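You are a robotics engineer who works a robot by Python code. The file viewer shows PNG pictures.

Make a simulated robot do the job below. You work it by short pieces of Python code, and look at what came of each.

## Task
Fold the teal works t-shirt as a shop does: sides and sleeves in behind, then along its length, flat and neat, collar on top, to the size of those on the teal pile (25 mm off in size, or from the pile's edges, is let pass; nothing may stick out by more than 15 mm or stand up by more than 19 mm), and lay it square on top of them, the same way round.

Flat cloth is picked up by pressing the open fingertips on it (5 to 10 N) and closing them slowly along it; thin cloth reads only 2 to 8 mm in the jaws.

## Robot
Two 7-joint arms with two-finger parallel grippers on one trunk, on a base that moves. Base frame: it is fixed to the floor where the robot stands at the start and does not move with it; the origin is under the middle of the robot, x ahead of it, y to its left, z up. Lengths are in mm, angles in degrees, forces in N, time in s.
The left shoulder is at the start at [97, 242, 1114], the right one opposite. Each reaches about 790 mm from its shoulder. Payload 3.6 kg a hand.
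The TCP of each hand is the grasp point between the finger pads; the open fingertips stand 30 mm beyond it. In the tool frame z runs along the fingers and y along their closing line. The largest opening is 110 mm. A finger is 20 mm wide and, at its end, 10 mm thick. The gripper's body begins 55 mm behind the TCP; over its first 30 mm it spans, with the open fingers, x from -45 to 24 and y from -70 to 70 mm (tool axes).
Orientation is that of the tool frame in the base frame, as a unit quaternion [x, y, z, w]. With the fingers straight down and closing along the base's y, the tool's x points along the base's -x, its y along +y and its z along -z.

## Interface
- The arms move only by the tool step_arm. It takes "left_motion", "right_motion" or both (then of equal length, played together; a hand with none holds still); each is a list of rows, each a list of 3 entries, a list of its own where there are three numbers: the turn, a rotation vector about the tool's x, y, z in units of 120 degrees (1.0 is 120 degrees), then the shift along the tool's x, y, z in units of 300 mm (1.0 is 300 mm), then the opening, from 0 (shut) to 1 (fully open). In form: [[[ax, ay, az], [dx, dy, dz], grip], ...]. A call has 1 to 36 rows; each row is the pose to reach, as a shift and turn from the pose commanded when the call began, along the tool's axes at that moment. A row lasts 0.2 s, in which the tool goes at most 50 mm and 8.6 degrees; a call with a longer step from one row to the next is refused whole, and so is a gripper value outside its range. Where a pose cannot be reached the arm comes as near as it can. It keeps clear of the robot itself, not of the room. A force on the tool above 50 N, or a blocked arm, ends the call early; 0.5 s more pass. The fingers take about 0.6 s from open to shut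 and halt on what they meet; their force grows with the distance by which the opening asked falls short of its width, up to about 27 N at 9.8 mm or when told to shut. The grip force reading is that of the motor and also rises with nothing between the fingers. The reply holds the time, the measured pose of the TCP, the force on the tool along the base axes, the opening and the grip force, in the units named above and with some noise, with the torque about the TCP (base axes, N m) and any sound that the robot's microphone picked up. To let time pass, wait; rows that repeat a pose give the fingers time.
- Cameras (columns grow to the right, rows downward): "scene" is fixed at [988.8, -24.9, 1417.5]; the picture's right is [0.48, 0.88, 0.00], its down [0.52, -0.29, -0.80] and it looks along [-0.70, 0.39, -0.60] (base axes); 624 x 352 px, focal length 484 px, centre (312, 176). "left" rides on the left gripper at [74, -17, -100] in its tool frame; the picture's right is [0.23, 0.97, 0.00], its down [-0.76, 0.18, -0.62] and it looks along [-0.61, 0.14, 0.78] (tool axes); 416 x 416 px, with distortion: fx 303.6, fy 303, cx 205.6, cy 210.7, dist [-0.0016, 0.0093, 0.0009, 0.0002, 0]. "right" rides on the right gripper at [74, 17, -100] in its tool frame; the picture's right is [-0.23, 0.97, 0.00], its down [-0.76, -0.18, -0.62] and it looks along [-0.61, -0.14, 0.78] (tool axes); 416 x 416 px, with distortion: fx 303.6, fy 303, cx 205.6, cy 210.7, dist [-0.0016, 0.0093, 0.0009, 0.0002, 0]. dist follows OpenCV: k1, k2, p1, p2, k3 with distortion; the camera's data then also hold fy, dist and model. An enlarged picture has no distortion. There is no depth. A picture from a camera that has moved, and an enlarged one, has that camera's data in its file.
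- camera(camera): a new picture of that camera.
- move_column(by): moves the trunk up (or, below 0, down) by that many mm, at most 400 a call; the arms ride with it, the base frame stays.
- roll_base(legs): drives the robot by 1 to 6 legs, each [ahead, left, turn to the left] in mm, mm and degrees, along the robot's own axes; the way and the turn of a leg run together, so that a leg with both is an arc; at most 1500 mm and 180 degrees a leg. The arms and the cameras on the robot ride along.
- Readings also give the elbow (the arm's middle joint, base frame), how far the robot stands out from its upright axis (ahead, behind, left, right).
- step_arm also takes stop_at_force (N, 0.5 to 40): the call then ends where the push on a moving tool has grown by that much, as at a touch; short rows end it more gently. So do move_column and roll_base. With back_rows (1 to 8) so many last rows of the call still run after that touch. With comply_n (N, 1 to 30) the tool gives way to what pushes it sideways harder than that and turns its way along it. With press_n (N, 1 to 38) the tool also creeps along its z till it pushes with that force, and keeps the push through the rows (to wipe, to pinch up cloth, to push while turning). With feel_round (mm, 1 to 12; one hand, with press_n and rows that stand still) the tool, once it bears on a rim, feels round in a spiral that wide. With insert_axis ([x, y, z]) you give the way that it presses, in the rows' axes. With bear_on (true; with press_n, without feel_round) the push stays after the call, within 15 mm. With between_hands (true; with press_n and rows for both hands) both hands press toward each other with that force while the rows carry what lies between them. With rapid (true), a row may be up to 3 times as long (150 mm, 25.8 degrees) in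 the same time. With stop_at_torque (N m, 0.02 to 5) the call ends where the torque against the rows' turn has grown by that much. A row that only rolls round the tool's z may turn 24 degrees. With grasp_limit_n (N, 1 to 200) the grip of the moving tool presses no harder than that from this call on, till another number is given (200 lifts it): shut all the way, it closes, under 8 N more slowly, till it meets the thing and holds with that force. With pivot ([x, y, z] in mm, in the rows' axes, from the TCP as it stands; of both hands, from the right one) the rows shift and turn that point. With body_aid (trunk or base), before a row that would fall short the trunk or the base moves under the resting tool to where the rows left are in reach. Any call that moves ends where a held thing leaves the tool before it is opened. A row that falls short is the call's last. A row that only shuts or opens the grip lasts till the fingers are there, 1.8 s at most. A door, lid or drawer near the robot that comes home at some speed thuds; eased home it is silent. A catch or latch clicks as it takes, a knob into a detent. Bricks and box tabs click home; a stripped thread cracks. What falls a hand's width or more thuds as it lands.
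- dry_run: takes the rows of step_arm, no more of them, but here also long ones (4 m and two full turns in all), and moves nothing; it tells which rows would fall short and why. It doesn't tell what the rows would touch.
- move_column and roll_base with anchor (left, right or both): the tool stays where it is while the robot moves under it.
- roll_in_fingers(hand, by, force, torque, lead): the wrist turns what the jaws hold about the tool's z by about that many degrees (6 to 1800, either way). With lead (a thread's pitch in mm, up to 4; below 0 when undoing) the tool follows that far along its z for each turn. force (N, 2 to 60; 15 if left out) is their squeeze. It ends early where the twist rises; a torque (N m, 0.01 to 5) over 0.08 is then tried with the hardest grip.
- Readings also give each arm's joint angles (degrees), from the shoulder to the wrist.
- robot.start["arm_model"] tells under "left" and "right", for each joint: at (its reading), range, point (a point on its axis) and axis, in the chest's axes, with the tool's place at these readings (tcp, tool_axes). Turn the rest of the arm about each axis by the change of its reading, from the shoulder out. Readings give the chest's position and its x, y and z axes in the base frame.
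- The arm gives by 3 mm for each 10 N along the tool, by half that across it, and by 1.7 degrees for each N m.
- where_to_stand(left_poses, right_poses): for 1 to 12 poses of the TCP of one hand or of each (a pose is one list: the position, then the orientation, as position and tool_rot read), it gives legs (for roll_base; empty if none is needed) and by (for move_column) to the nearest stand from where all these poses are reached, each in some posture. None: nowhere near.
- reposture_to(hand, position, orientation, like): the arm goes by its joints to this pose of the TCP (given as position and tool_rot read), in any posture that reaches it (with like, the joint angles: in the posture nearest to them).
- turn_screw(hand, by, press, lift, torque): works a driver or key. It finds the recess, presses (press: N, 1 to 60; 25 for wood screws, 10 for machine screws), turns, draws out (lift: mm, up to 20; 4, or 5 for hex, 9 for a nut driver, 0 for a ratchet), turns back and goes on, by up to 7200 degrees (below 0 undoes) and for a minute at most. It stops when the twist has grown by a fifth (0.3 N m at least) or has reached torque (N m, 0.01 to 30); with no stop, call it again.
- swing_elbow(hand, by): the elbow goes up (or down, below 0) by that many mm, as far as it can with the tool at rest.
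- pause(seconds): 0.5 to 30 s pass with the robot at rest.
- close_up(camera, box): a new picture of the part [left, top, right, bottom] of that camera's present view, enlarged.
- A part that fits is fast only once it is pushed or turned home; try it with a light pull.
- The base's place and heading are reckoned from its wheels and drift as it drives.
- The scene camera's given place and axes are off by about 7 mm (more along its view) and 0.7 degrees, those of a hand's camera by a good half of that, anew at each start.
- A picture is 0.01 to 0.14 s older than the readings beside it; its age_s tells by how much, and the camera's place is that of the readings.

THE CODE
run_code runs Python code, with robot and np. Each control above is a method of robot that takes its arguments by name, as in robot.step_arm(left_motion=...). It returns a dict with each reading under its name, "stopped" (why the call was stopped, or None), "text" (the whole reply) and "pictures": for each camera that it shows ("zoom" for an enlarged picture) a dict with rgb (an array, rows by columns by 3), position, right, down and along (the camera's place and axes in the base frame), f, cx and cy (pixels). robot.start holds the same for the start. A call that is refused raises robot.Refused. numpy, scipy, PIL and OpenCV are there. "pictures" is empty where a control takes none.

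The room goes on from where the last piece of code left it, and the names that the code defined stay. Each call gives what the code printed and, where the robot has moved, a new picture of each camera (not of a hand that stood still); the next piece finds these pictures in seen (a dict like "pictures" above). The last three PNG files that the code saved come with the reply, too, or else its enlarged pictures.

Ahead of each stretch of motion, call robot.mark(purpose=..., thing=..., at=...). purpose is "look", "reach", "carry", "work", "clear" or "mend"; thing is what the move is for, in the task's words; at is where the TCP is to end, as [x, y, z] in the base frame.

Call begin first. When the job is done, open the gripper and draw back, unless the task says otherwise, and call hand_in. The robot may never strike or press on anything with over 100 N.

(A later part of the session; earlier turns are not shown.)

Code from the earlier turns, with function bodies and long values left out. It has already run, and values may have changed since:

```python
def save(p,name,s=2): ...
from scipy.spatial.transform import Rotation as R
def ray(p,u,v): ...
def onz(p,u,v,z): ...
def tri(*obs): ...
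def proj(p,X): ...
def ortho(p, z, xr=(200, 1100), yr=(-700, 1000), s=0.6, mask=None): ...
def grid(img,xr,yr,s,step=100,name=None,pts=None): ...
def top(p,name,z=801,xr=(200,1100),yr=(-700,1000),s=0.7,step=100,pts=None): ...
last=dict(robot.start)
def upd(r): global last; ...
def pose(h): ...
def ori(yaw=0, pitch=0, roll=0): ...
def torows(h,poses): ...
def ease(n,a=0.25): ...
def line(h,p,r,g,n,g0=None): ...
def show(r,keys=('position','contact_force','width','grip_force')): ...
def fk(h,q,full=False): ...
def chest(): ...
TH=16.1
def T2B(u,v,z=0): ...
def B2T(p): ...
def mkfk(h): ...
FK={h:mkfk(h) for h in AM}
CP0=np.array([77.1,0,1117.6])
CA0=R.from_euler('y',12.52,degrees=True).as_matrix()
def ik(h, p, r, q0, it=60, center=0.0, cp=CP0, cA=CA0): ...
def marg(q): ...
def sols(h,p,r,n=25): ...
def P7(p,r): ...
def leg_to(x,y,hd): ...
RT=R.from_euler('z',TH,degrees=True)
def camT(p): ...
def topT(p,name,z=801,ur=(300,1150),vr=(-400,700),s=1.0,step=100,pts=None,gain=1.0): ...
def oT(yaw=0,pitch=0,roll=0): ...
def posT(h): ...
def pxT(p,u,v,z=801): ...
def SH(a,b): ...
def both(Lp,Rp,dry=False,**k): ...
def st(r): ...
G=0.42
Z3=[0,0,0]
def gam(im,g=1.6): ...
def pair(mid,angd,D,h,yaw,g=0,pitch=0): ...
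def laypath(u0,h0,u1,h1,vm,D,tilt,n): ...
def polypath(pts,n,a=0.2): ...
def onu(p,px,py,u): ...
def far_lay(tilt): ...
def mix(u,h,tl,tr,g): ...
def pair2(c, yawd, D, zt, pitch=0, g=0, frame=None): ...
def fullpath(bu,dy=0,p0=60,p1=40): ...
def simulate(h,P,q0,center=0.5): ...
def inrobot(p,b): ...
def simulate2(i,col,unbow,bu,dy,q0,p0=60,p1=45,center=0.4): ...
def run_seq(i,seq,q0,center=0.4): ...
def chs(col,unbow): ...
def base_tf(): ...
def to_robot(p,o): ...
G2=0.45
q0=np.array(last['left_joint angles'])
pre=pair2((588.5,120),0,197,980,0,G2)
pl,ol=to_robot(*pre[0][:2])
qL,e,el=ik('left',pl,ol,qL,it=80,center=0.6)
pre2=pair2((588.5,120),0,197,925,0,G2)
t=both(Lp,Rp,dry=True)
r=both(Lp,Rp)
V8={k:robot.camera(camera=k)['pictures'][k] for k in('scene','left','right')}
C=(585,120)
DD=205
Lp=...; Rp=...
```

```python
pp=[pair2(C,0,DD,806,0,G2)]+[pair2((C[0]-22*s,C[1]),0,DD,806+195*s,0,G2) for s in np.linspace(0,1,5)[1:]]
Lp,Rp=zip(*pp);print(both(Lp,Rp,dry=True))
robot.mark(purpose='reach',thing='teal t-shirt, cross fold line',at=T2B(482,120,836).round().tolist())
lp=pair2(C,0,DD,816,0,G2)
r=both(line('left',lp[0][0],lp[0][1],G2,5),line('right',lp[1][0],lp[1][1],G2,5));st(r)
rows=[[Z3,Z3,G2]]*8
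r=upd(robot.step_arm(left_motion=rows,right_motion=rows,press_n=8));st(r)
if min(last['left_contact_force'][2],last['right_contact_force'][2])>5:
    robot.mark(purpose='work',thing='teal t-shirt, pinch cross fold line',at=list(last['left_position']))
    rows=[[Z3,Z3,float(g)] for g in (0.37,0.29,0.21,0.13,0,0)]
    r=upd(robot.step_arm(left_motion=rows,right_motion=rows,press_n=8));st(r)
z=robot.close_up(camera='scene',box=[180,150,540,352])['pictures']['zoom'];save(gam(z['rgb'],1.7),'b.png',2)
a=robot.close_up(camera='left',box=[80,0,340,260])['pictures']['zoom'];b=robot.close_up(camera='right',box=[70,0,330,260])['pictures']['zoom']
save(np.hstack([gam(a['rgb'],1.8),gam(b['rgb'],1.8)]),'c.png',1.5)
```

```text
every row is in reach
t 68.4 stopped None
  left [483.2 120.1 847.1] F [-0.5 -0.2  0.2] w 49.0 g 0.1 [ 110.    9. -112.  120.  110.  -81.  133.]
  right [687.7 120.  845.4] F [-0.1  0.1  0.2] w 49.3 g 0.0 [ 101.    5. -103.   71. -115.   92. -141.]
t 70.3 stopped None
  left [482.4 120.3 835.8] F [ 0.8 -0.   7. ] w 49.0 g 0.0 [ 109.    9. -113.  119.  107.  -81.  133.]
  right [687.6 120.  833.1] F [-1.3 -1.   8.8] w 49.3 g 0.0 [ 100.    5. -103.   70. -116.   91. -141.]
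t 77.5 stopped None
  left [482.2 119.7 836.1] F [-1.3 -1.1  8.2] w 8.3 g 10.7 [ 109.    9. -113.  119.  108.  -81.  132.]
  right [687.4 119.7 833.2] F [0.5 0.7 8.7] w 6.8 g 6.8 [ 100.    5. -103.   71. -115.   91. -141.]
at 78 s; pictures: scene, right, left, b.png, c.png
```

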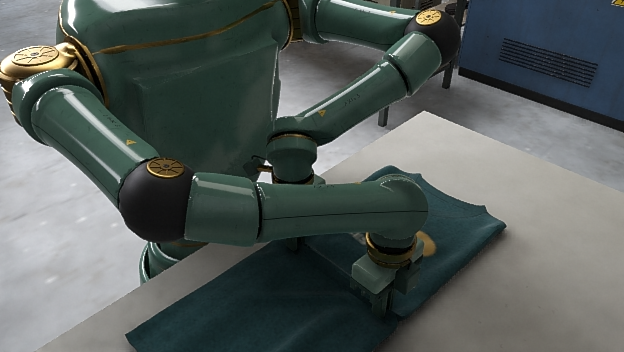

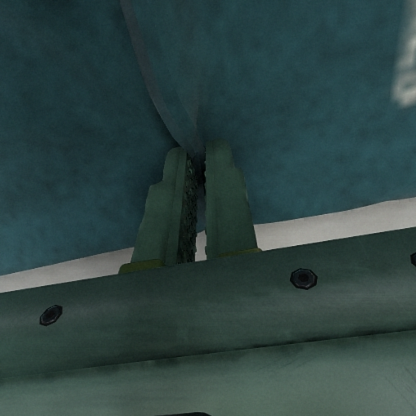

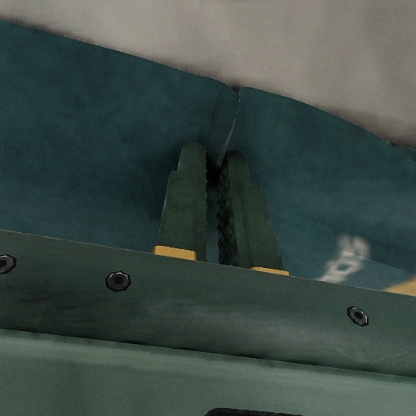

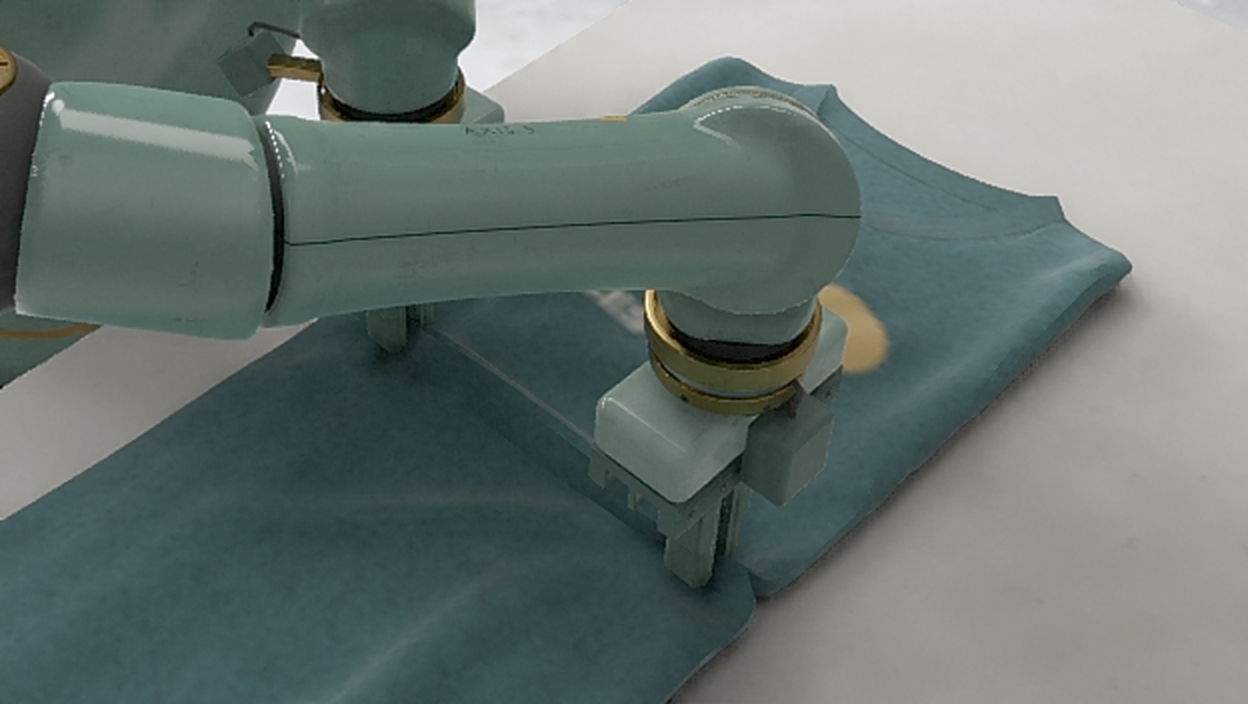

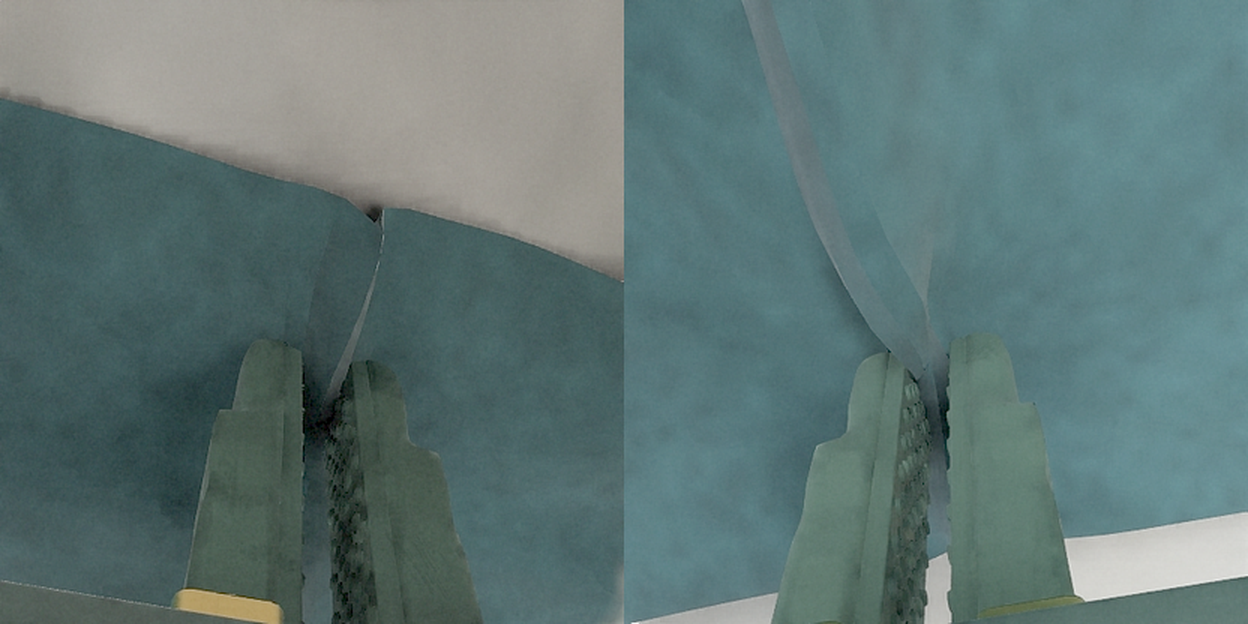

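```python
pp=[pair2((C[0]-22*s,C[1]),0,DD+1.5*min(1,3*s),804.6+196*s,0,0) for s in ease(11)]
Lp,Rp=zip(*pp)
robot.mark(purpose='work',thing='teal t-shirt, fold along its length',at=(Lp[-1][0]+[0,0,200]).round().tolist())
r=both(Lp,Rp);st(r)
z=robot.camera(camera='scene')['pictures']['scene'];save(gam(z['rgb'],1.7),'b.png',2)
```

```text
t 80.2 stopped None
  left [ 460.2  120.7 1028.9] F [ 0.1 -0.1 -0.5] w 7.9 g 11.0 [135.  13. -96. 122. 145. -91. 129.]
  right [ 667.   121.4 1024.8] F [-0.2 -0.2 -0.4] w 6.5 g 6.7 [ 121.    7.  -98.   76. -105.  108. -147.]
at 80 s; pictures: scene, right, left, b.png
```

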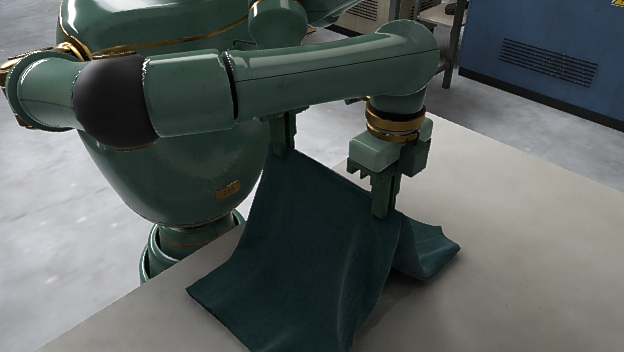

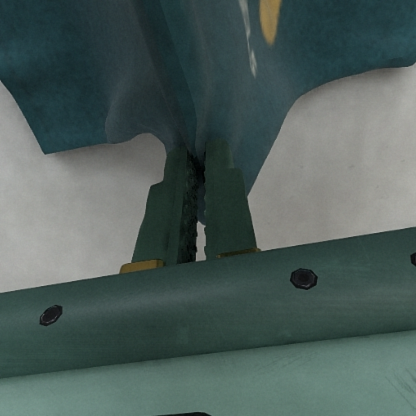

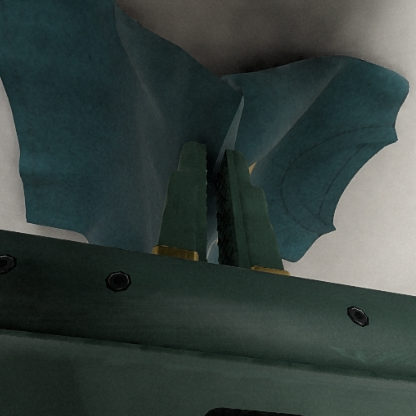

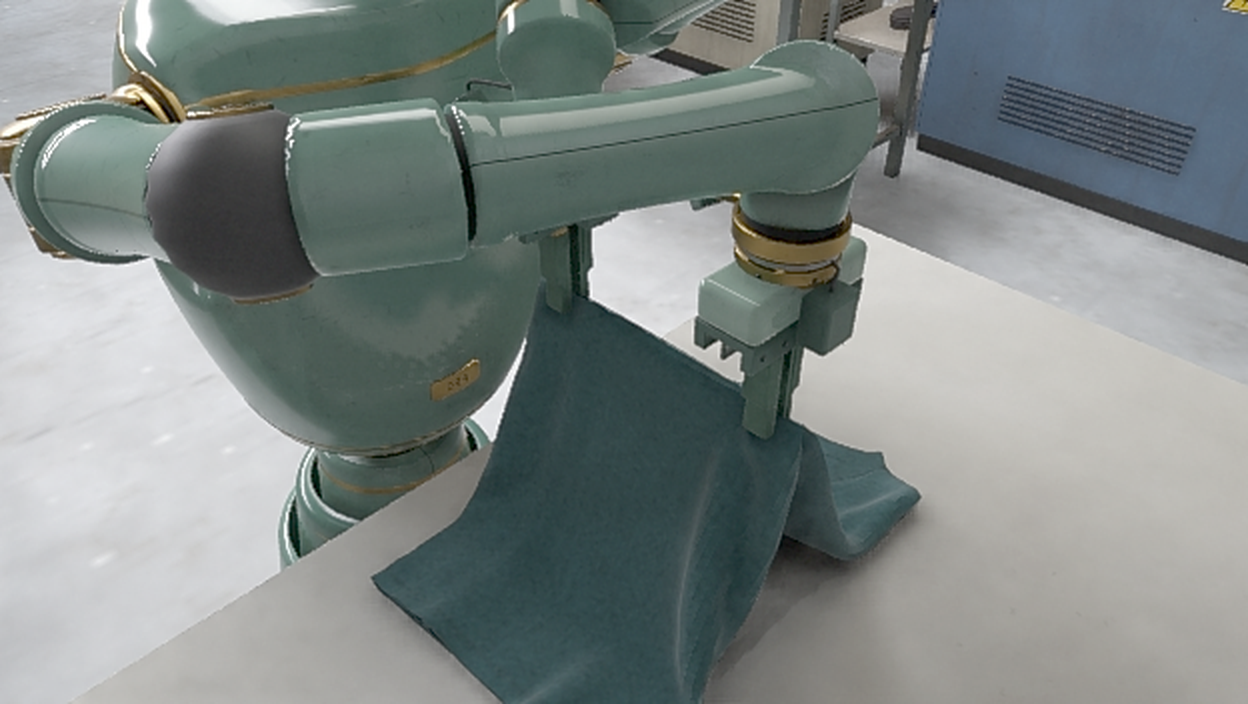

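```python
r=upd(robot.move_column(by=205));print(r['text']);st(r)
z=robot.camera(camera='scene')['pictures']['scene'];save(gam(z['rgb'],1.7),'b.png',2)
```

```text
t: 83.9
left_position: [408.9, 243.8, 1233.2]
left_tool_rot: [-0.137, 0.991, 0.001, 0.003]
left_contact_force: [0.0, 0.0, -0.8]
left_moment: [0.01, -0.02, 0.01]
left_width: 7.9
left_grip_force: 10.9
left_joint angles: [131.6, 12.0, -108.5, 112.2, 146.9, -82.8, 111.1]
left_elbow: [296.1, 497.0, 1507.9]
right_position: [607.1, 302.1, 1229.4]
right_tool_rot: [-0.142, 0.99, -0.003, 0.001]
right_contact_force: [-0.2, -0.1, -0.5]
right_moment: [0.0, 0.01, -0.01]
right_width: 6.5
right_grip_force: 6.5
right_joint angles: [114.2, -1.6, -110.1, 55.2, -94.2, 104.7, -160.8]
right_elbow: [476.2, 43.9, 1424.9]
trunk travel left (down, up): [-436.0, 327.0]
robot x, y, heading: [98.8, 149.0, 16.3]
stands out: [580.0, 300.0, 340.0, 300.0]
chest position: [118.0, 152.8, 1322.8]
chest axes: [[0.9577, 0.2826, -0.0541], [-0.283, 0.9591, -0.0001], [0.0519, 0.0154, 0.9985]]
t 83.9 stopped None
  left [ 460.5  120.8 1233.2] F [ 0.   0.  -0.8] w 7.9 g 10.9 [ 132.   12. -108.  112.  147.  -83.  111.]
  right [ 667.1  121.9 1229.4] F [-0.2 -0.  -0.5] w 6.5 g 6.5 [ 114.   -2. -110.   55.  -94.  105. -161.]
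at 84 s; pictures: scene, right, left, b.png
```

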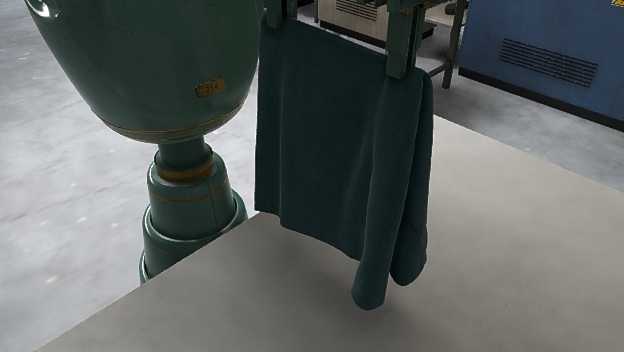

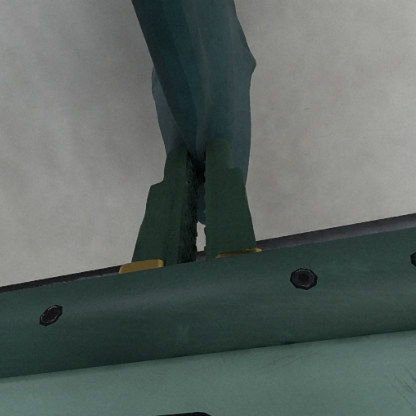

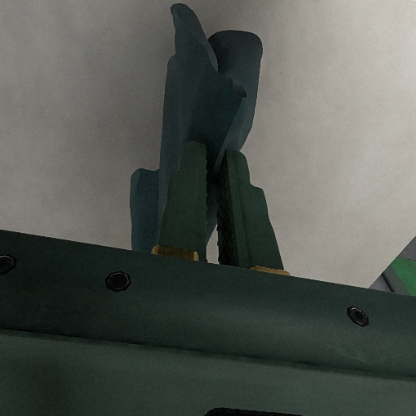

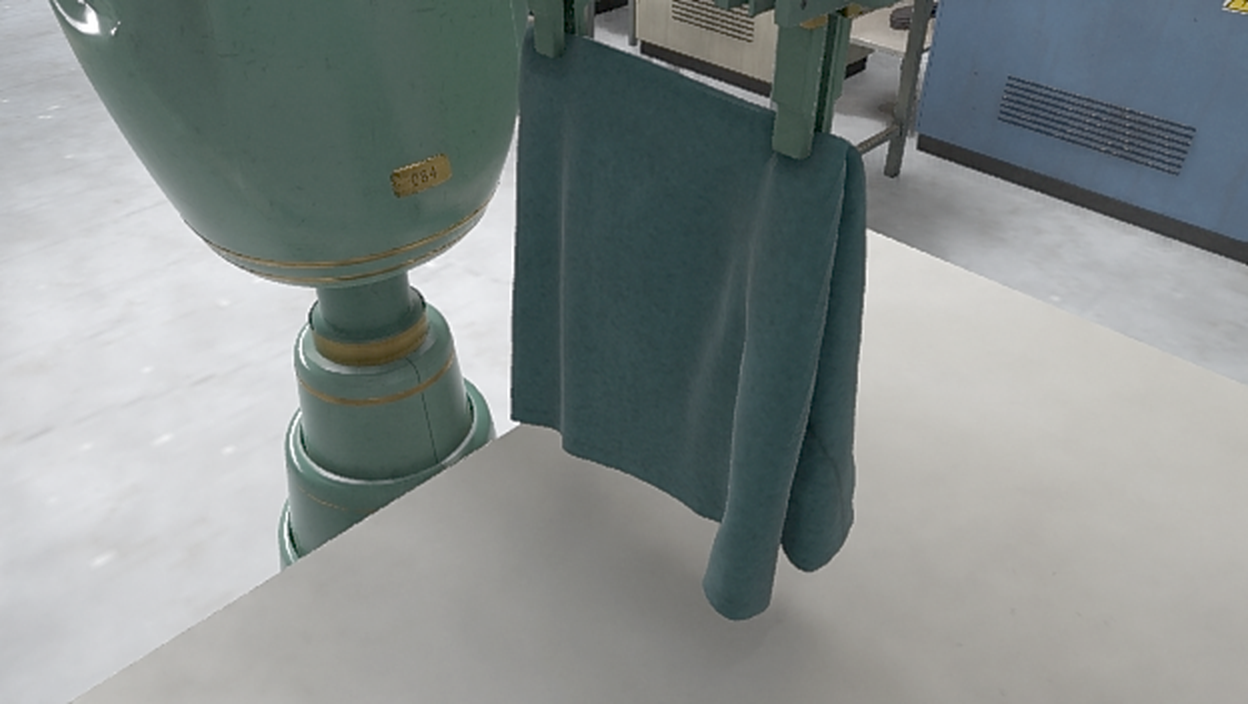

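```python
z=robot.close_up(camera='scene',box=[130,0,560,330])['pictures']['zoom'];save(gam(z['rgb'],2),'a.png',2)
a=robot.close_up(camera='left',box=[80,0,340,260])['pictures']['zoom'];b=robot.close_up(camera='right',box=[70,0,330,260])['pictures']['zoom']
save(np.hstack([gam(a['rgb'],2),gam(b['rgb'],2)]),'c.png',1.5)
DD=206.5;bT=B2T(last['robot x, y, heading'][:2]);print(bT)
def test(bu,dy,p0,p1,xr=470,dyr=0):
    pp=[pair2((563.7+(bT[0]+xr-563.7)*s,121+dyr*s),-90*s,DD,1201+10*s,0,0) for s in np.linspace(0,1,7)[1:]]
    ub=bT[0]-bu
    pp+=[pair2((bT[0]+xr+(950+ub-bT[0]-xr)*s,121+dyr+(dy-dyr)*s),-90,DD,1211-21*s,p0*s,0) for s in np.linspace(0,1,7)[1:]]
    pp+=[pair2((950+ub-338*s,121+dy),-90,DD,1190-330*s,p0+(p1-p0)*s,0) for s in np.linspace(0,1,9)[1:]]
    Lp,Rp=zip(*pp);print(bu,dy,p0,p1,both(Lp,Rp,dry=True))
for a in((170,0,70,33),(170,-60,70,33),(190,0,65,33),(190,-60,65,30),(190,0,65,42),(170,40,75,42)):test(*a)
```

```text
[136.24486377 115.75740622   0.        ]
170 0 70 33 right hand would fall short: row 19, 20 (row 19: joint 3, 5 at its end (1 is at the shoulder); short by 30.0 mm and 2.0 degrees; another posture of the arm reaches the last pose; with body_aid the robot looks for a place from which the rows are in reach)
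170 -60 70 33 right hand would fall short: row 15, 16, 17, 18, 19, 20 (row 15: joint 3, 5 at its end (1 is at the shoulder); short by 45.0 mm and 4.0 degrees; another posture of the arm reaches the last pose; with body_aid the robot looks for a place from which the rows are in reach)
190 0 65 33 right hand would fall short: row 19, 20 (row 19: joint 3, 5 at its end (1 is at the shoulder); short by 58.0 mm and 3.0 degrees; another posture of the arm reaches the last pose; with body_aid the robot looks for a place from which the rows are in reach)
190 -60 65 30 right hand would fall short: row 18, 19, 20 (row 18: joint 3, 5 at its end (1 is at the shoulder); short by 59.0 mm and 3.0 degrees; another posture of the arm reaches the last pose; with body_aid the robot looks for a place from which the rows are in reach)
190 0 65 42 right hand would fall short: row 16, 17, 18, 19, 20 (row 16: joint 3, 5 at its end (1 is at the shoulder); short by 21.0 mm and 1.0 degrees; another posture of the arm reaches the last pose; with body_aid the robot looks for a place from which the rows are in reach)
170 40 75 42 right hand would fall short: row 16, 17, 18, 19, 20 (row 16: joint 3, 5 at its end (1 is at the shoulder); short by 59.0 mm and 4.0 degrees; another posture of the arm reaches the last pose; with body_aid the robot looks for a place from which the rows are in reach)
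at 85 s; pictures: scene, a.png, c.png
```

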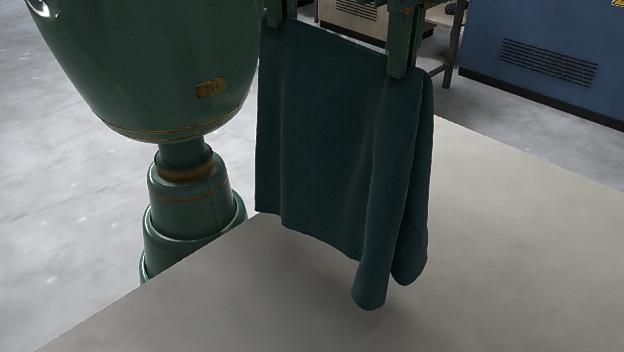

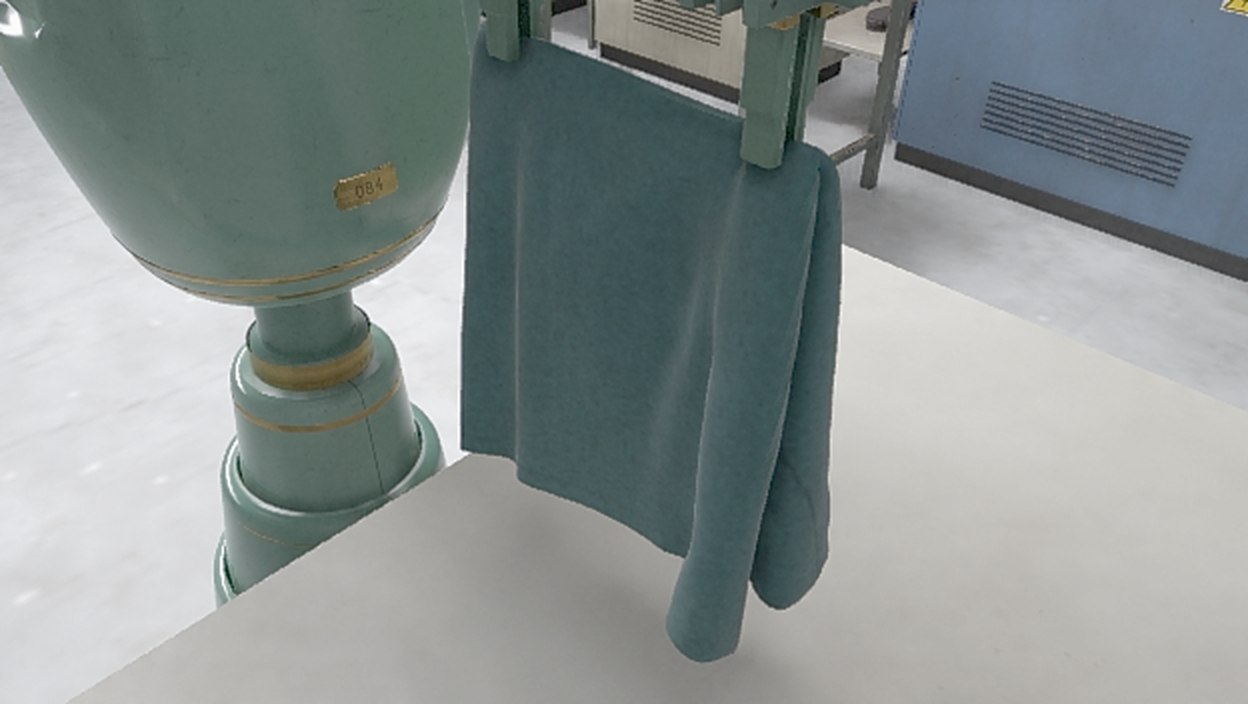

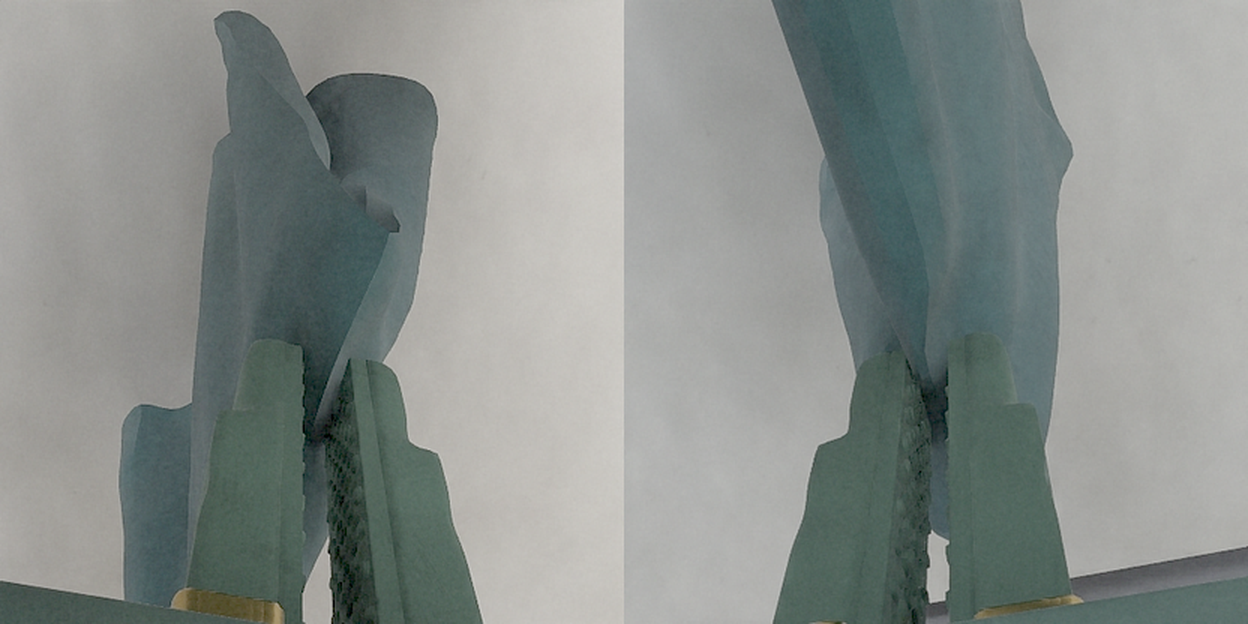

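```python
import re
def as_if(pp,bu,bv,hd):
    # poses planned for a base at (bu,bv,hd) in the table frame, expressed for the present base
    t,Rb=base_tf();Rn=RT*R.from_euler('z',hd,degrees=True);tn=T2B(bu,bv)
    return [[(t+Rb.apply(Rn.inv().apply(p-tn)),Rb*Rn.inv()*o,g) for p,o,g in two] for two in pp]
VP=-715
def test2(bu,bv,hd,p0,p1,pw=1.0):
    yaw=-90-hd
    pp=[pair2((563.7+(bT[0]+470-563.7)*s,121),yaw*s,DD,1201+10*s,0,0) for s in np.linspace(0,1,7)[1:]]
    c0=np.array([bu,bv])+470*np.array([np.cos(np.radians(hd)),np.sin(np.radians(hd))])
    q=[pair2(c0+(np.array([950,VP])-c0)*s,-90,DD,1211-21*s,p0*s,0) for s in np.linspace(0,1,7)[1:]]
    q+=[pair2((950-338*s,VP),-90,DD,1190-330*s,p1+(p0-p1)*(1-s)**pw,0) for s in np.linspace(0,1,11)[1:]]
    Lp,Rp=zip(*(pp+as_if(q,bu,bv,hd)));t=both(Lp,Rp,dry=True)
    print((bu,bv,hd,p0,p1,pw),re.sub(r'\(1 is at the shoulder\)|; another.*|; the last.*|would fall short','',t).replace('\n',' | '))
for a in((150,-650,0,70,20,1.5),(150,-650,0,70,30,2),(170,-630,0,60,20,1.5),(170,-600,-12,65,30,1.5),(170,-560,-20,70,30,1.5),(190,-560,-20,65,30,1.5),(190,-560,-20,65,40,1.5),(190,-520,-30,65,35,1.5),(150,-650,-15,70,35,1.5),(150,-650,-25,70,40,1.5)):test2(*a)
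```

```text
(150, -650, 0, 70, 20, 1.5) every row is in reach
(150, -650, 0, 70, 30, 2) right hand : row 22 (row 22: joint 3, 5 at its end ; short by 20.0 mm and 0.0 degrees
(170, -630, 0, 60, 20, 1.5) every row is in reach
(170, -600, -12, 65, 30, 1.5) right hand : row 22 (row 22: joint 5 at its end ; short by 5.0 mm and 0.0 degrees
(170, -560, -20, 70, 30, 1.5) right hand : row 12 (row 12: the arm is stretched; short by 24.0 mm and 5.0 degrees
(190, -560, -20, 65, 30, 1.5) right hand : row 12 (row 12: the arm is stretched; short by 7.0 mm and 1.0 degrees
(190, -560, -20, 65, 40, 1.5) right hand : row 12, 19, 20, 21, 22 (row 12: the arm is stretched; short by 7.0 mm and 1.0 degrees
(190, -520, -30, 65, 35, 1.5) right hand : row 11, 12, 13, 14 (row 11: the arm is stretched; short by 20.0 mm and 4.0 degrees
(150, -650, -15, 70, 35, 1.5) right hand : row 12, 22 (row 12: the arm is stretched; short by 29.0 mm and 6.0 degrees
(150, -650, -25, 70, 40, 1.5) right hand : row 11, 12, 13, 14, 22 (row 11: joint 2 at its end ; short by 26.0 mm and 5.0 degrees
at 85 s; pictures: scene
```

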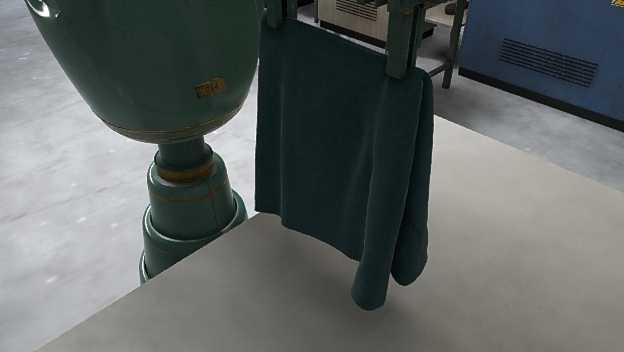

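```python
pp=[pair2((563.7+(bT[0]+470-563.7)*s,121),-90*s,DD,1201+14*s,0,0) for s in ease(17)]
Lp,Rp=zip(*pp);t=both(Lp,Rp,dry=True);print(t)
assert 'every row' in t
robot.mark(purpose='carry',thing='teal t-shirt',at=T2B(612,-612,890).round().tolist())
r=both(Lp,Rp);st(r)
V9={k:robot.camera(camera=k)['pictures'][k] for k in('scene','left','right')}
save(gam(V9['scene']['rgb'],1.9),'a.png',2)
save(np.hstack([gam(V9['left']['rgb'],1.8),gam(V9['right']['rgb'],1.5)]),'c.png',1.5)
```

```text
every row is in reach
t 88.9 stopped None
  left [ 605.7  224.8 1246.3] F [-0.3 -0.8 -0.7] w 7.2 g 7.9 [ 109.   26.  -91.   90.  144. -118.   14.]
  right [ 606.1   17.4 1244.4] F [ 0.2  0.9 -0.5] w 5.8 g 4.1 [ 120.   23. -107.   89.  -97.  103.  -60.]
at 89 s; pictures: scene, right, left, a.png, c.png
```

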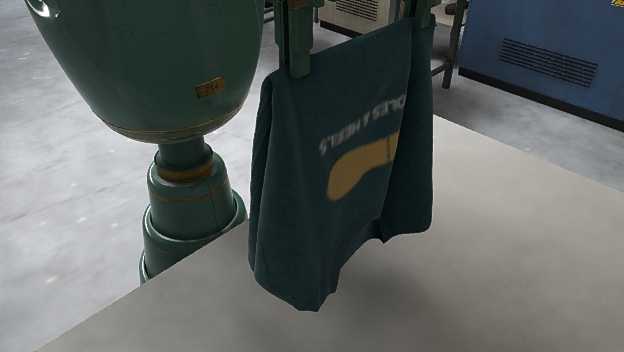

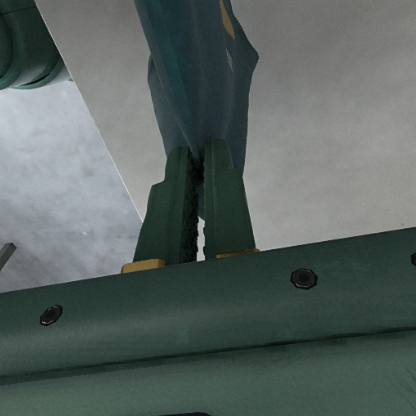

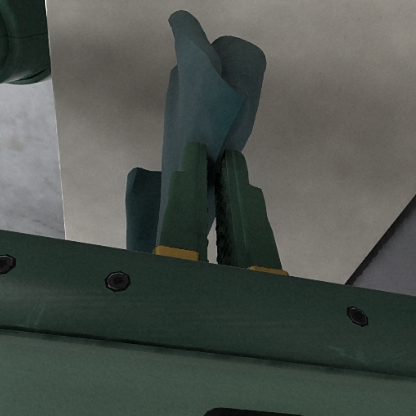

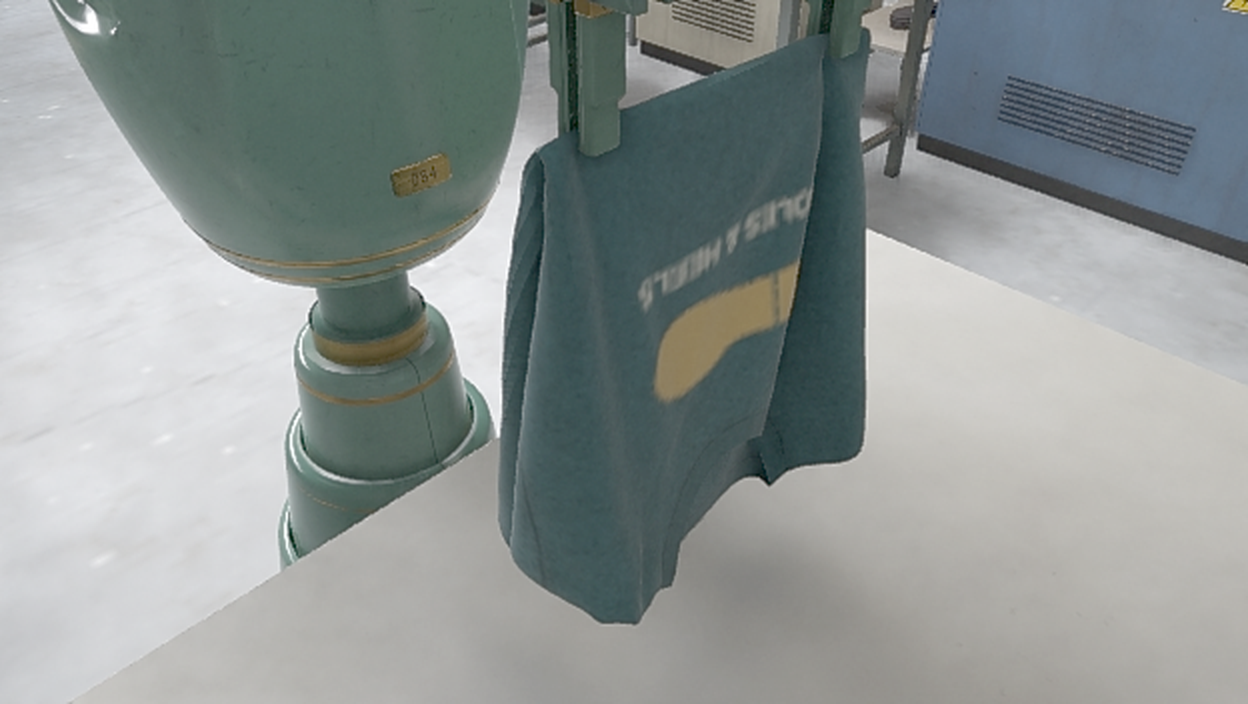

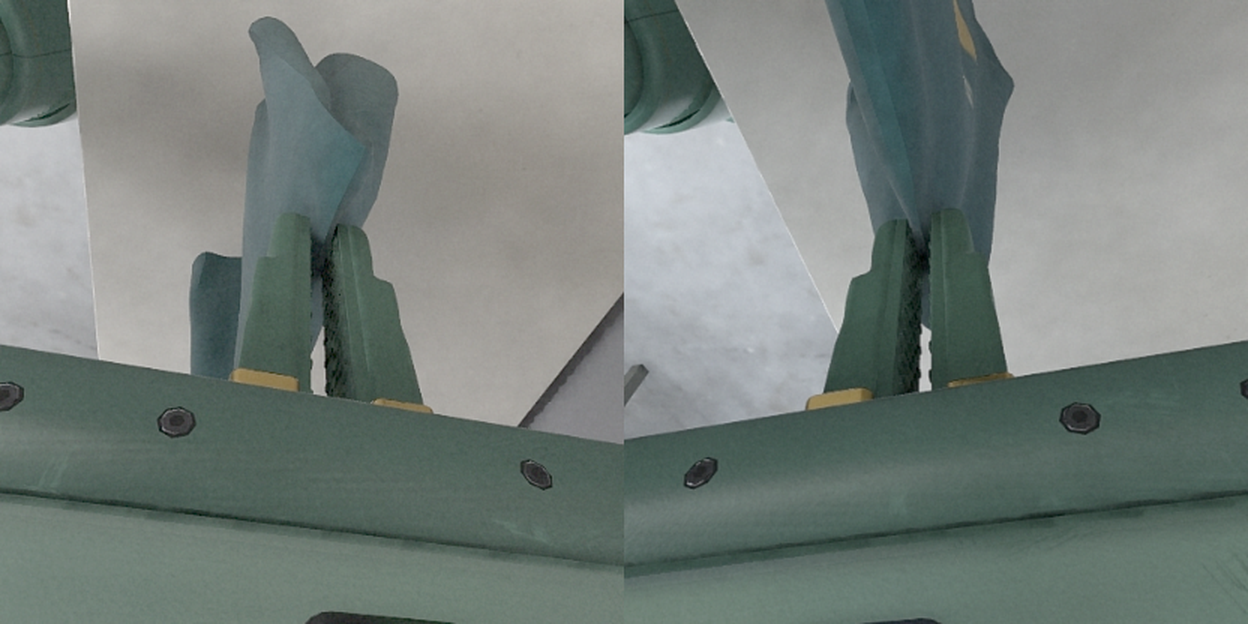

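```python
z=robot.close_up(camera='scene',box=[130,0,560,330])['pictures']['zoom'];save(gam(z['rgb'],2),'a.png',2)
tg=T2B(150,-635);lg=leg_to(tg[0],tg[1],TH);print(lg)
r=upd(robot.roll_base(legs=[lg]));st(r);print(r['robot x, y, heading'],B2T(r['robot x, y, heading'][:2]))
V10={k:robot.camera(camera=k)['pictures'][k] for k in('left','right')}
topT(V10['left'],'b.png',z=842,ur=(450,1050),vr=(-1000,-450),s=1.5,step=50,gain=1.6);topT(V10['right'],'c.png',z=842,ur=(450,1050),vr=(-1000,-450),s=1.5,step=50,gain=1.3)
```

```text
[12.444803398092684, -750.780651152061, -0.1999999999999993]
t 94.7 stopped None
  left [ 620.3 -542.6 1246.5] F [-0.3 -0.8 -0.4] w 7.2 g 8.7 [ 109.   26.  -91.   90.  144. -118.   14.]
  right [ 617.5 -749.7 1244.4] F [ 0.   0.7 -0.6] w 5.8 g 4.1 [ 120.   23. -107.   89.  -97.  103.  -61.]
[321.3, -583.1, 15.6] [ 146.99616789 -649.3315229     0.        ]
at 95 s; pictures: scene, right, left, a.png, b.png, c.png
```

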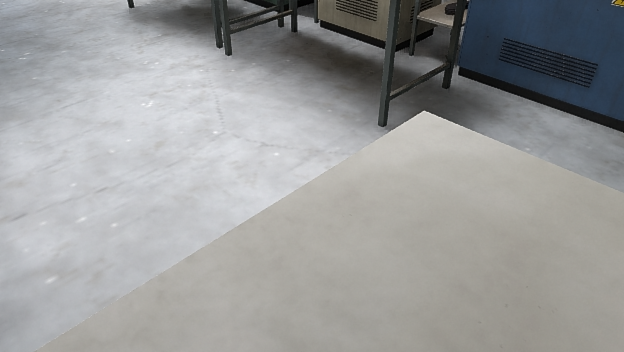

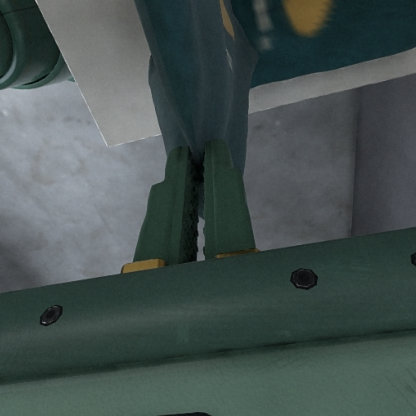

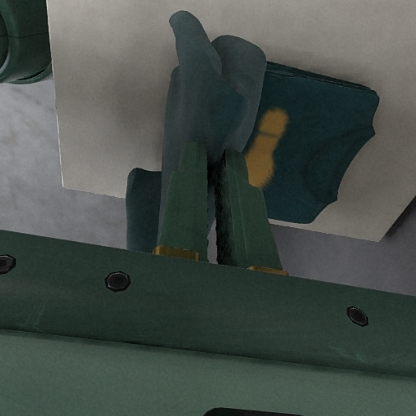

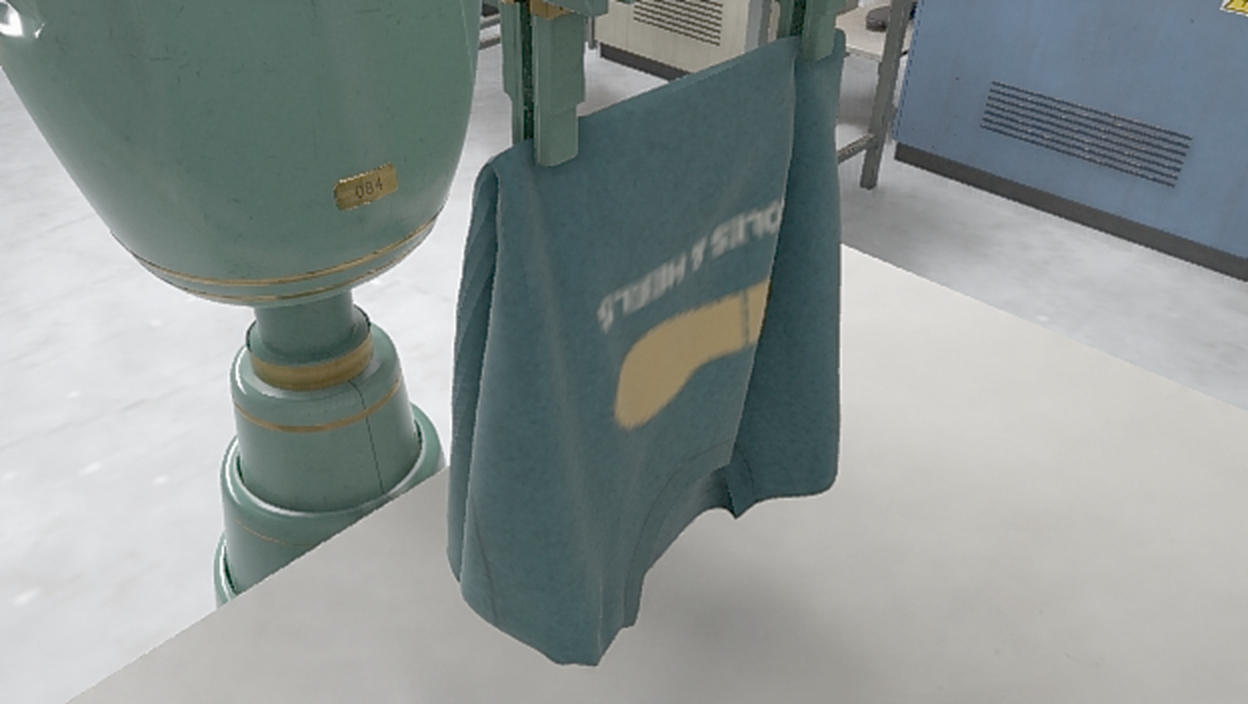

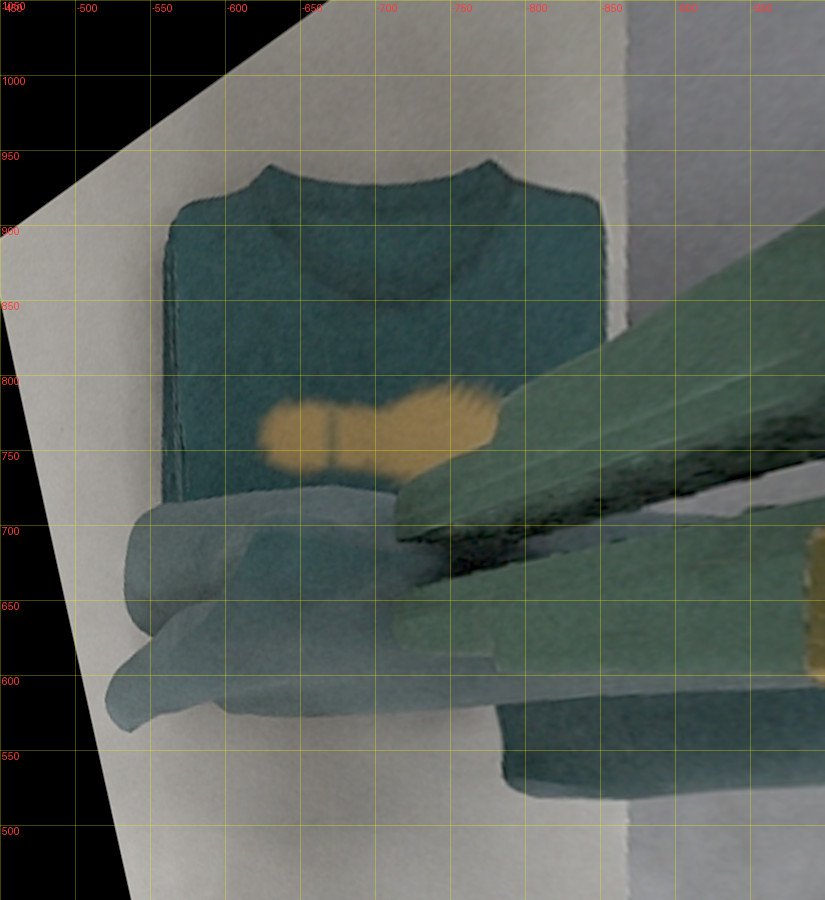

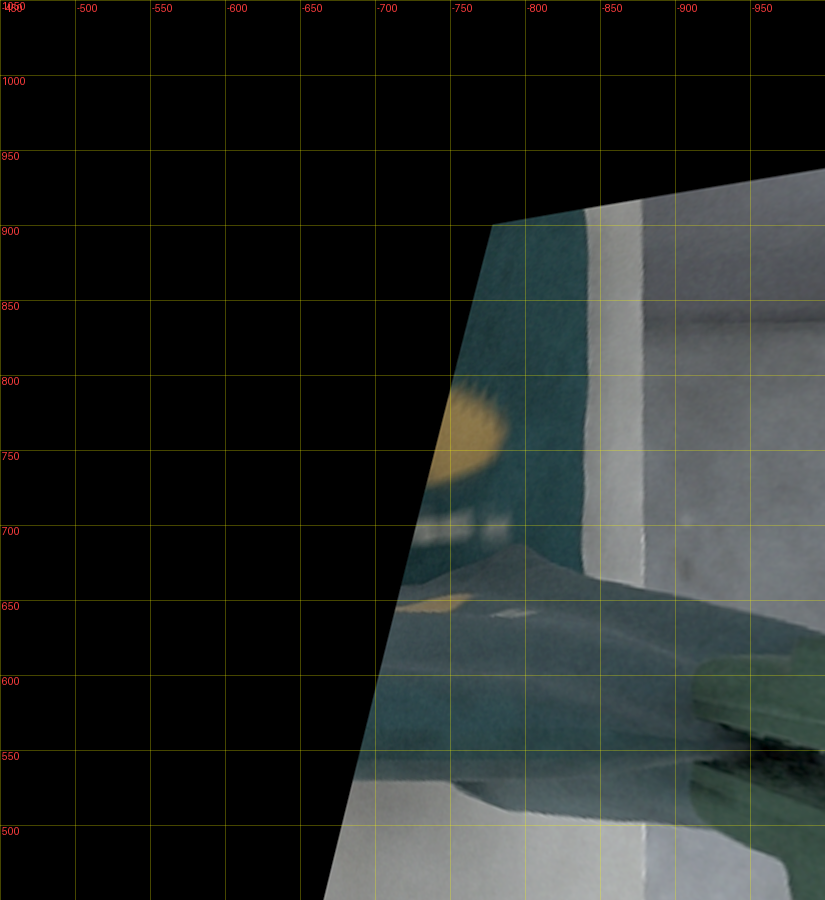

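```python
Z2=robot.close_up(camera='left',box=[240,50,400,240])['pictures']['zoom'];save(gam(Z2['rgb'],2),'a.png',2)
c0=(posT('left')+posT('right'))[:2]/2;y0=-90+(last['robot x, y, heading'][2]-16.3);print(c0,y0)
def test3(stop,ps,p0,p1l,p1r,vp=-704):
    q=[(c0+(np.array([stop,vp])-c0)*s,1215,ps*s,ps*s) for s in np.linspace(0,1,4)[1:]]
    q+=[((stop+(955-stop)*s,vp),1215-10*s,ps+(p0-ps)*s,ps+(p0-ps)*s) for s in np.linspace(0,1,6)[1:]]
    q+=[((955-345*s,vp),1205-338*s,p1l+(p0-p1l)*(1-s)**1.5,p1r+(p0-p1r)*(1-s)**1.5) for s in np.linspace(0,1,11)[1:]]
    Lp=[pair2(c,-90,DD,z,a,0)[0] for c,z,a,b in q];Rp=[pair2(c,-90,DD,z,b,0)[1] for c,z,a,b in q]
    print((stop,ps,p0,p1l,p1r),re.sub(r'\(1 is at the shoulder\)|; another.*|; the last.*|would fall short','',both(Lp,Rp,dry=True)).replace('\n',' | '))
for a in((740,6,70,35,25),(740,8,62,35,25),(730,4,66,40,28)):test3(*a)
```

```text
[ 618.88116722 -646.16807477] -90.7
(740, 6, 70, 35, 25) every row is in reach
(740, 8, 62, 35, 25) every row is in reach
(730, 4, 66, 40, 28) every row is in reach
at 96 s; pictures: scene, a.png
```

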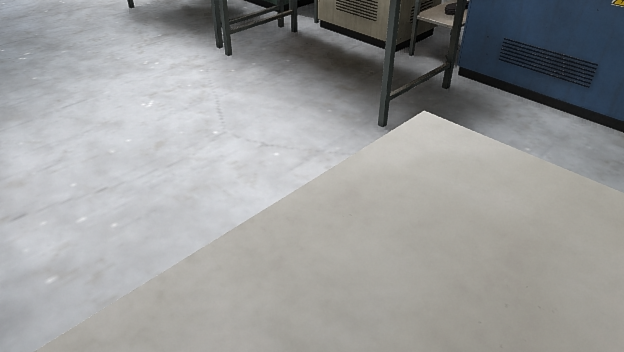

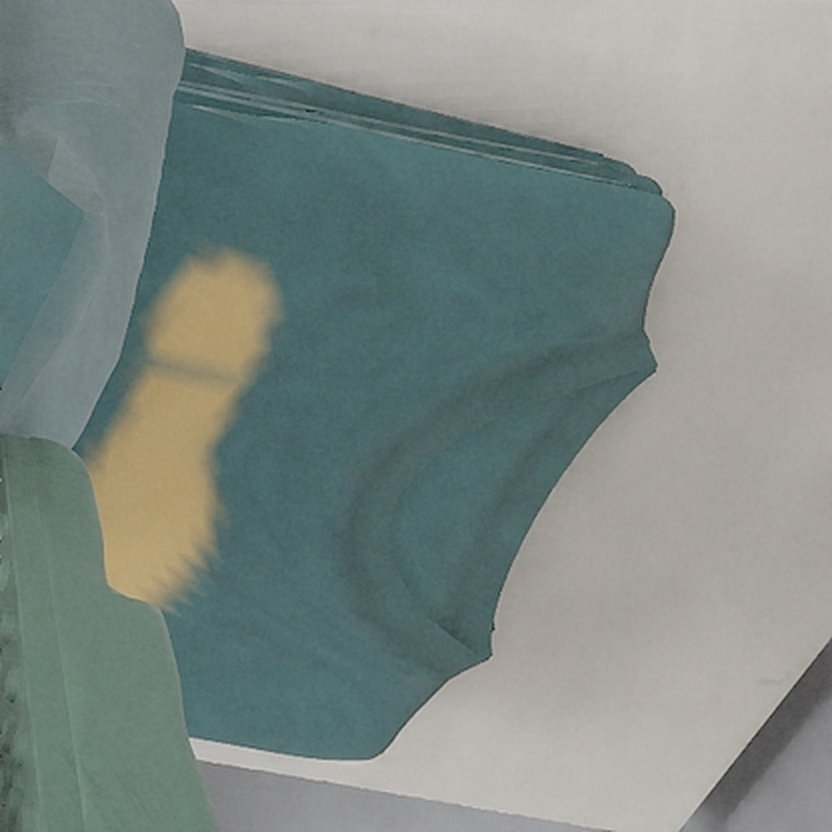

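```python
pp=[pair2(c0+(np.array([745,-672])-c0)*s,y0+(-90-y0)*s,DD,1215+8*s,5*s,0) for s in ease(7)]
Lp,Rp=zip(*pp);t=both(Lp,Rp,dry=True);print(t)
assert 'every row' in t
r=both(Lp,Rp);st(r)
V11={k:robot.camera(camera=k)['pictures'][k] for k in('left','right')}
Z3l=robot.close_up(camera='left',box=[30,0,280,250])['pictures']['zoom'];save(gam(Z3l['rgb'],2),'a.png',2)
topT(V11['left'],'b.png',z=850,ur=(450,1050),vr=(-1000,-450),s=1.5,step=50,gain=1.6);topT(V11['right'],'c.png',z=850,ur=(450,1050),vr=(-1000,-450),s=1.5,step=50,gain=1.3)
```

```text
every row is in reach
t 97.7 stopped None
  left [ 742.3 -569.  1254. ] F [-0.4 -0.6 -0.6] w 7.2 g 8.6 [ 104.    7.  -86.   47.  133. -120.   -7.]
  right [ 742.4 -775.3 1250.8] F [-0.1  0.6 -0.5] w 5.8 g 4.3 [ 115.   11. -112.   52.  -98.  104.  -86.]
at 98 s; pictures: scene, right, left, a.png, b.png, c.png
```

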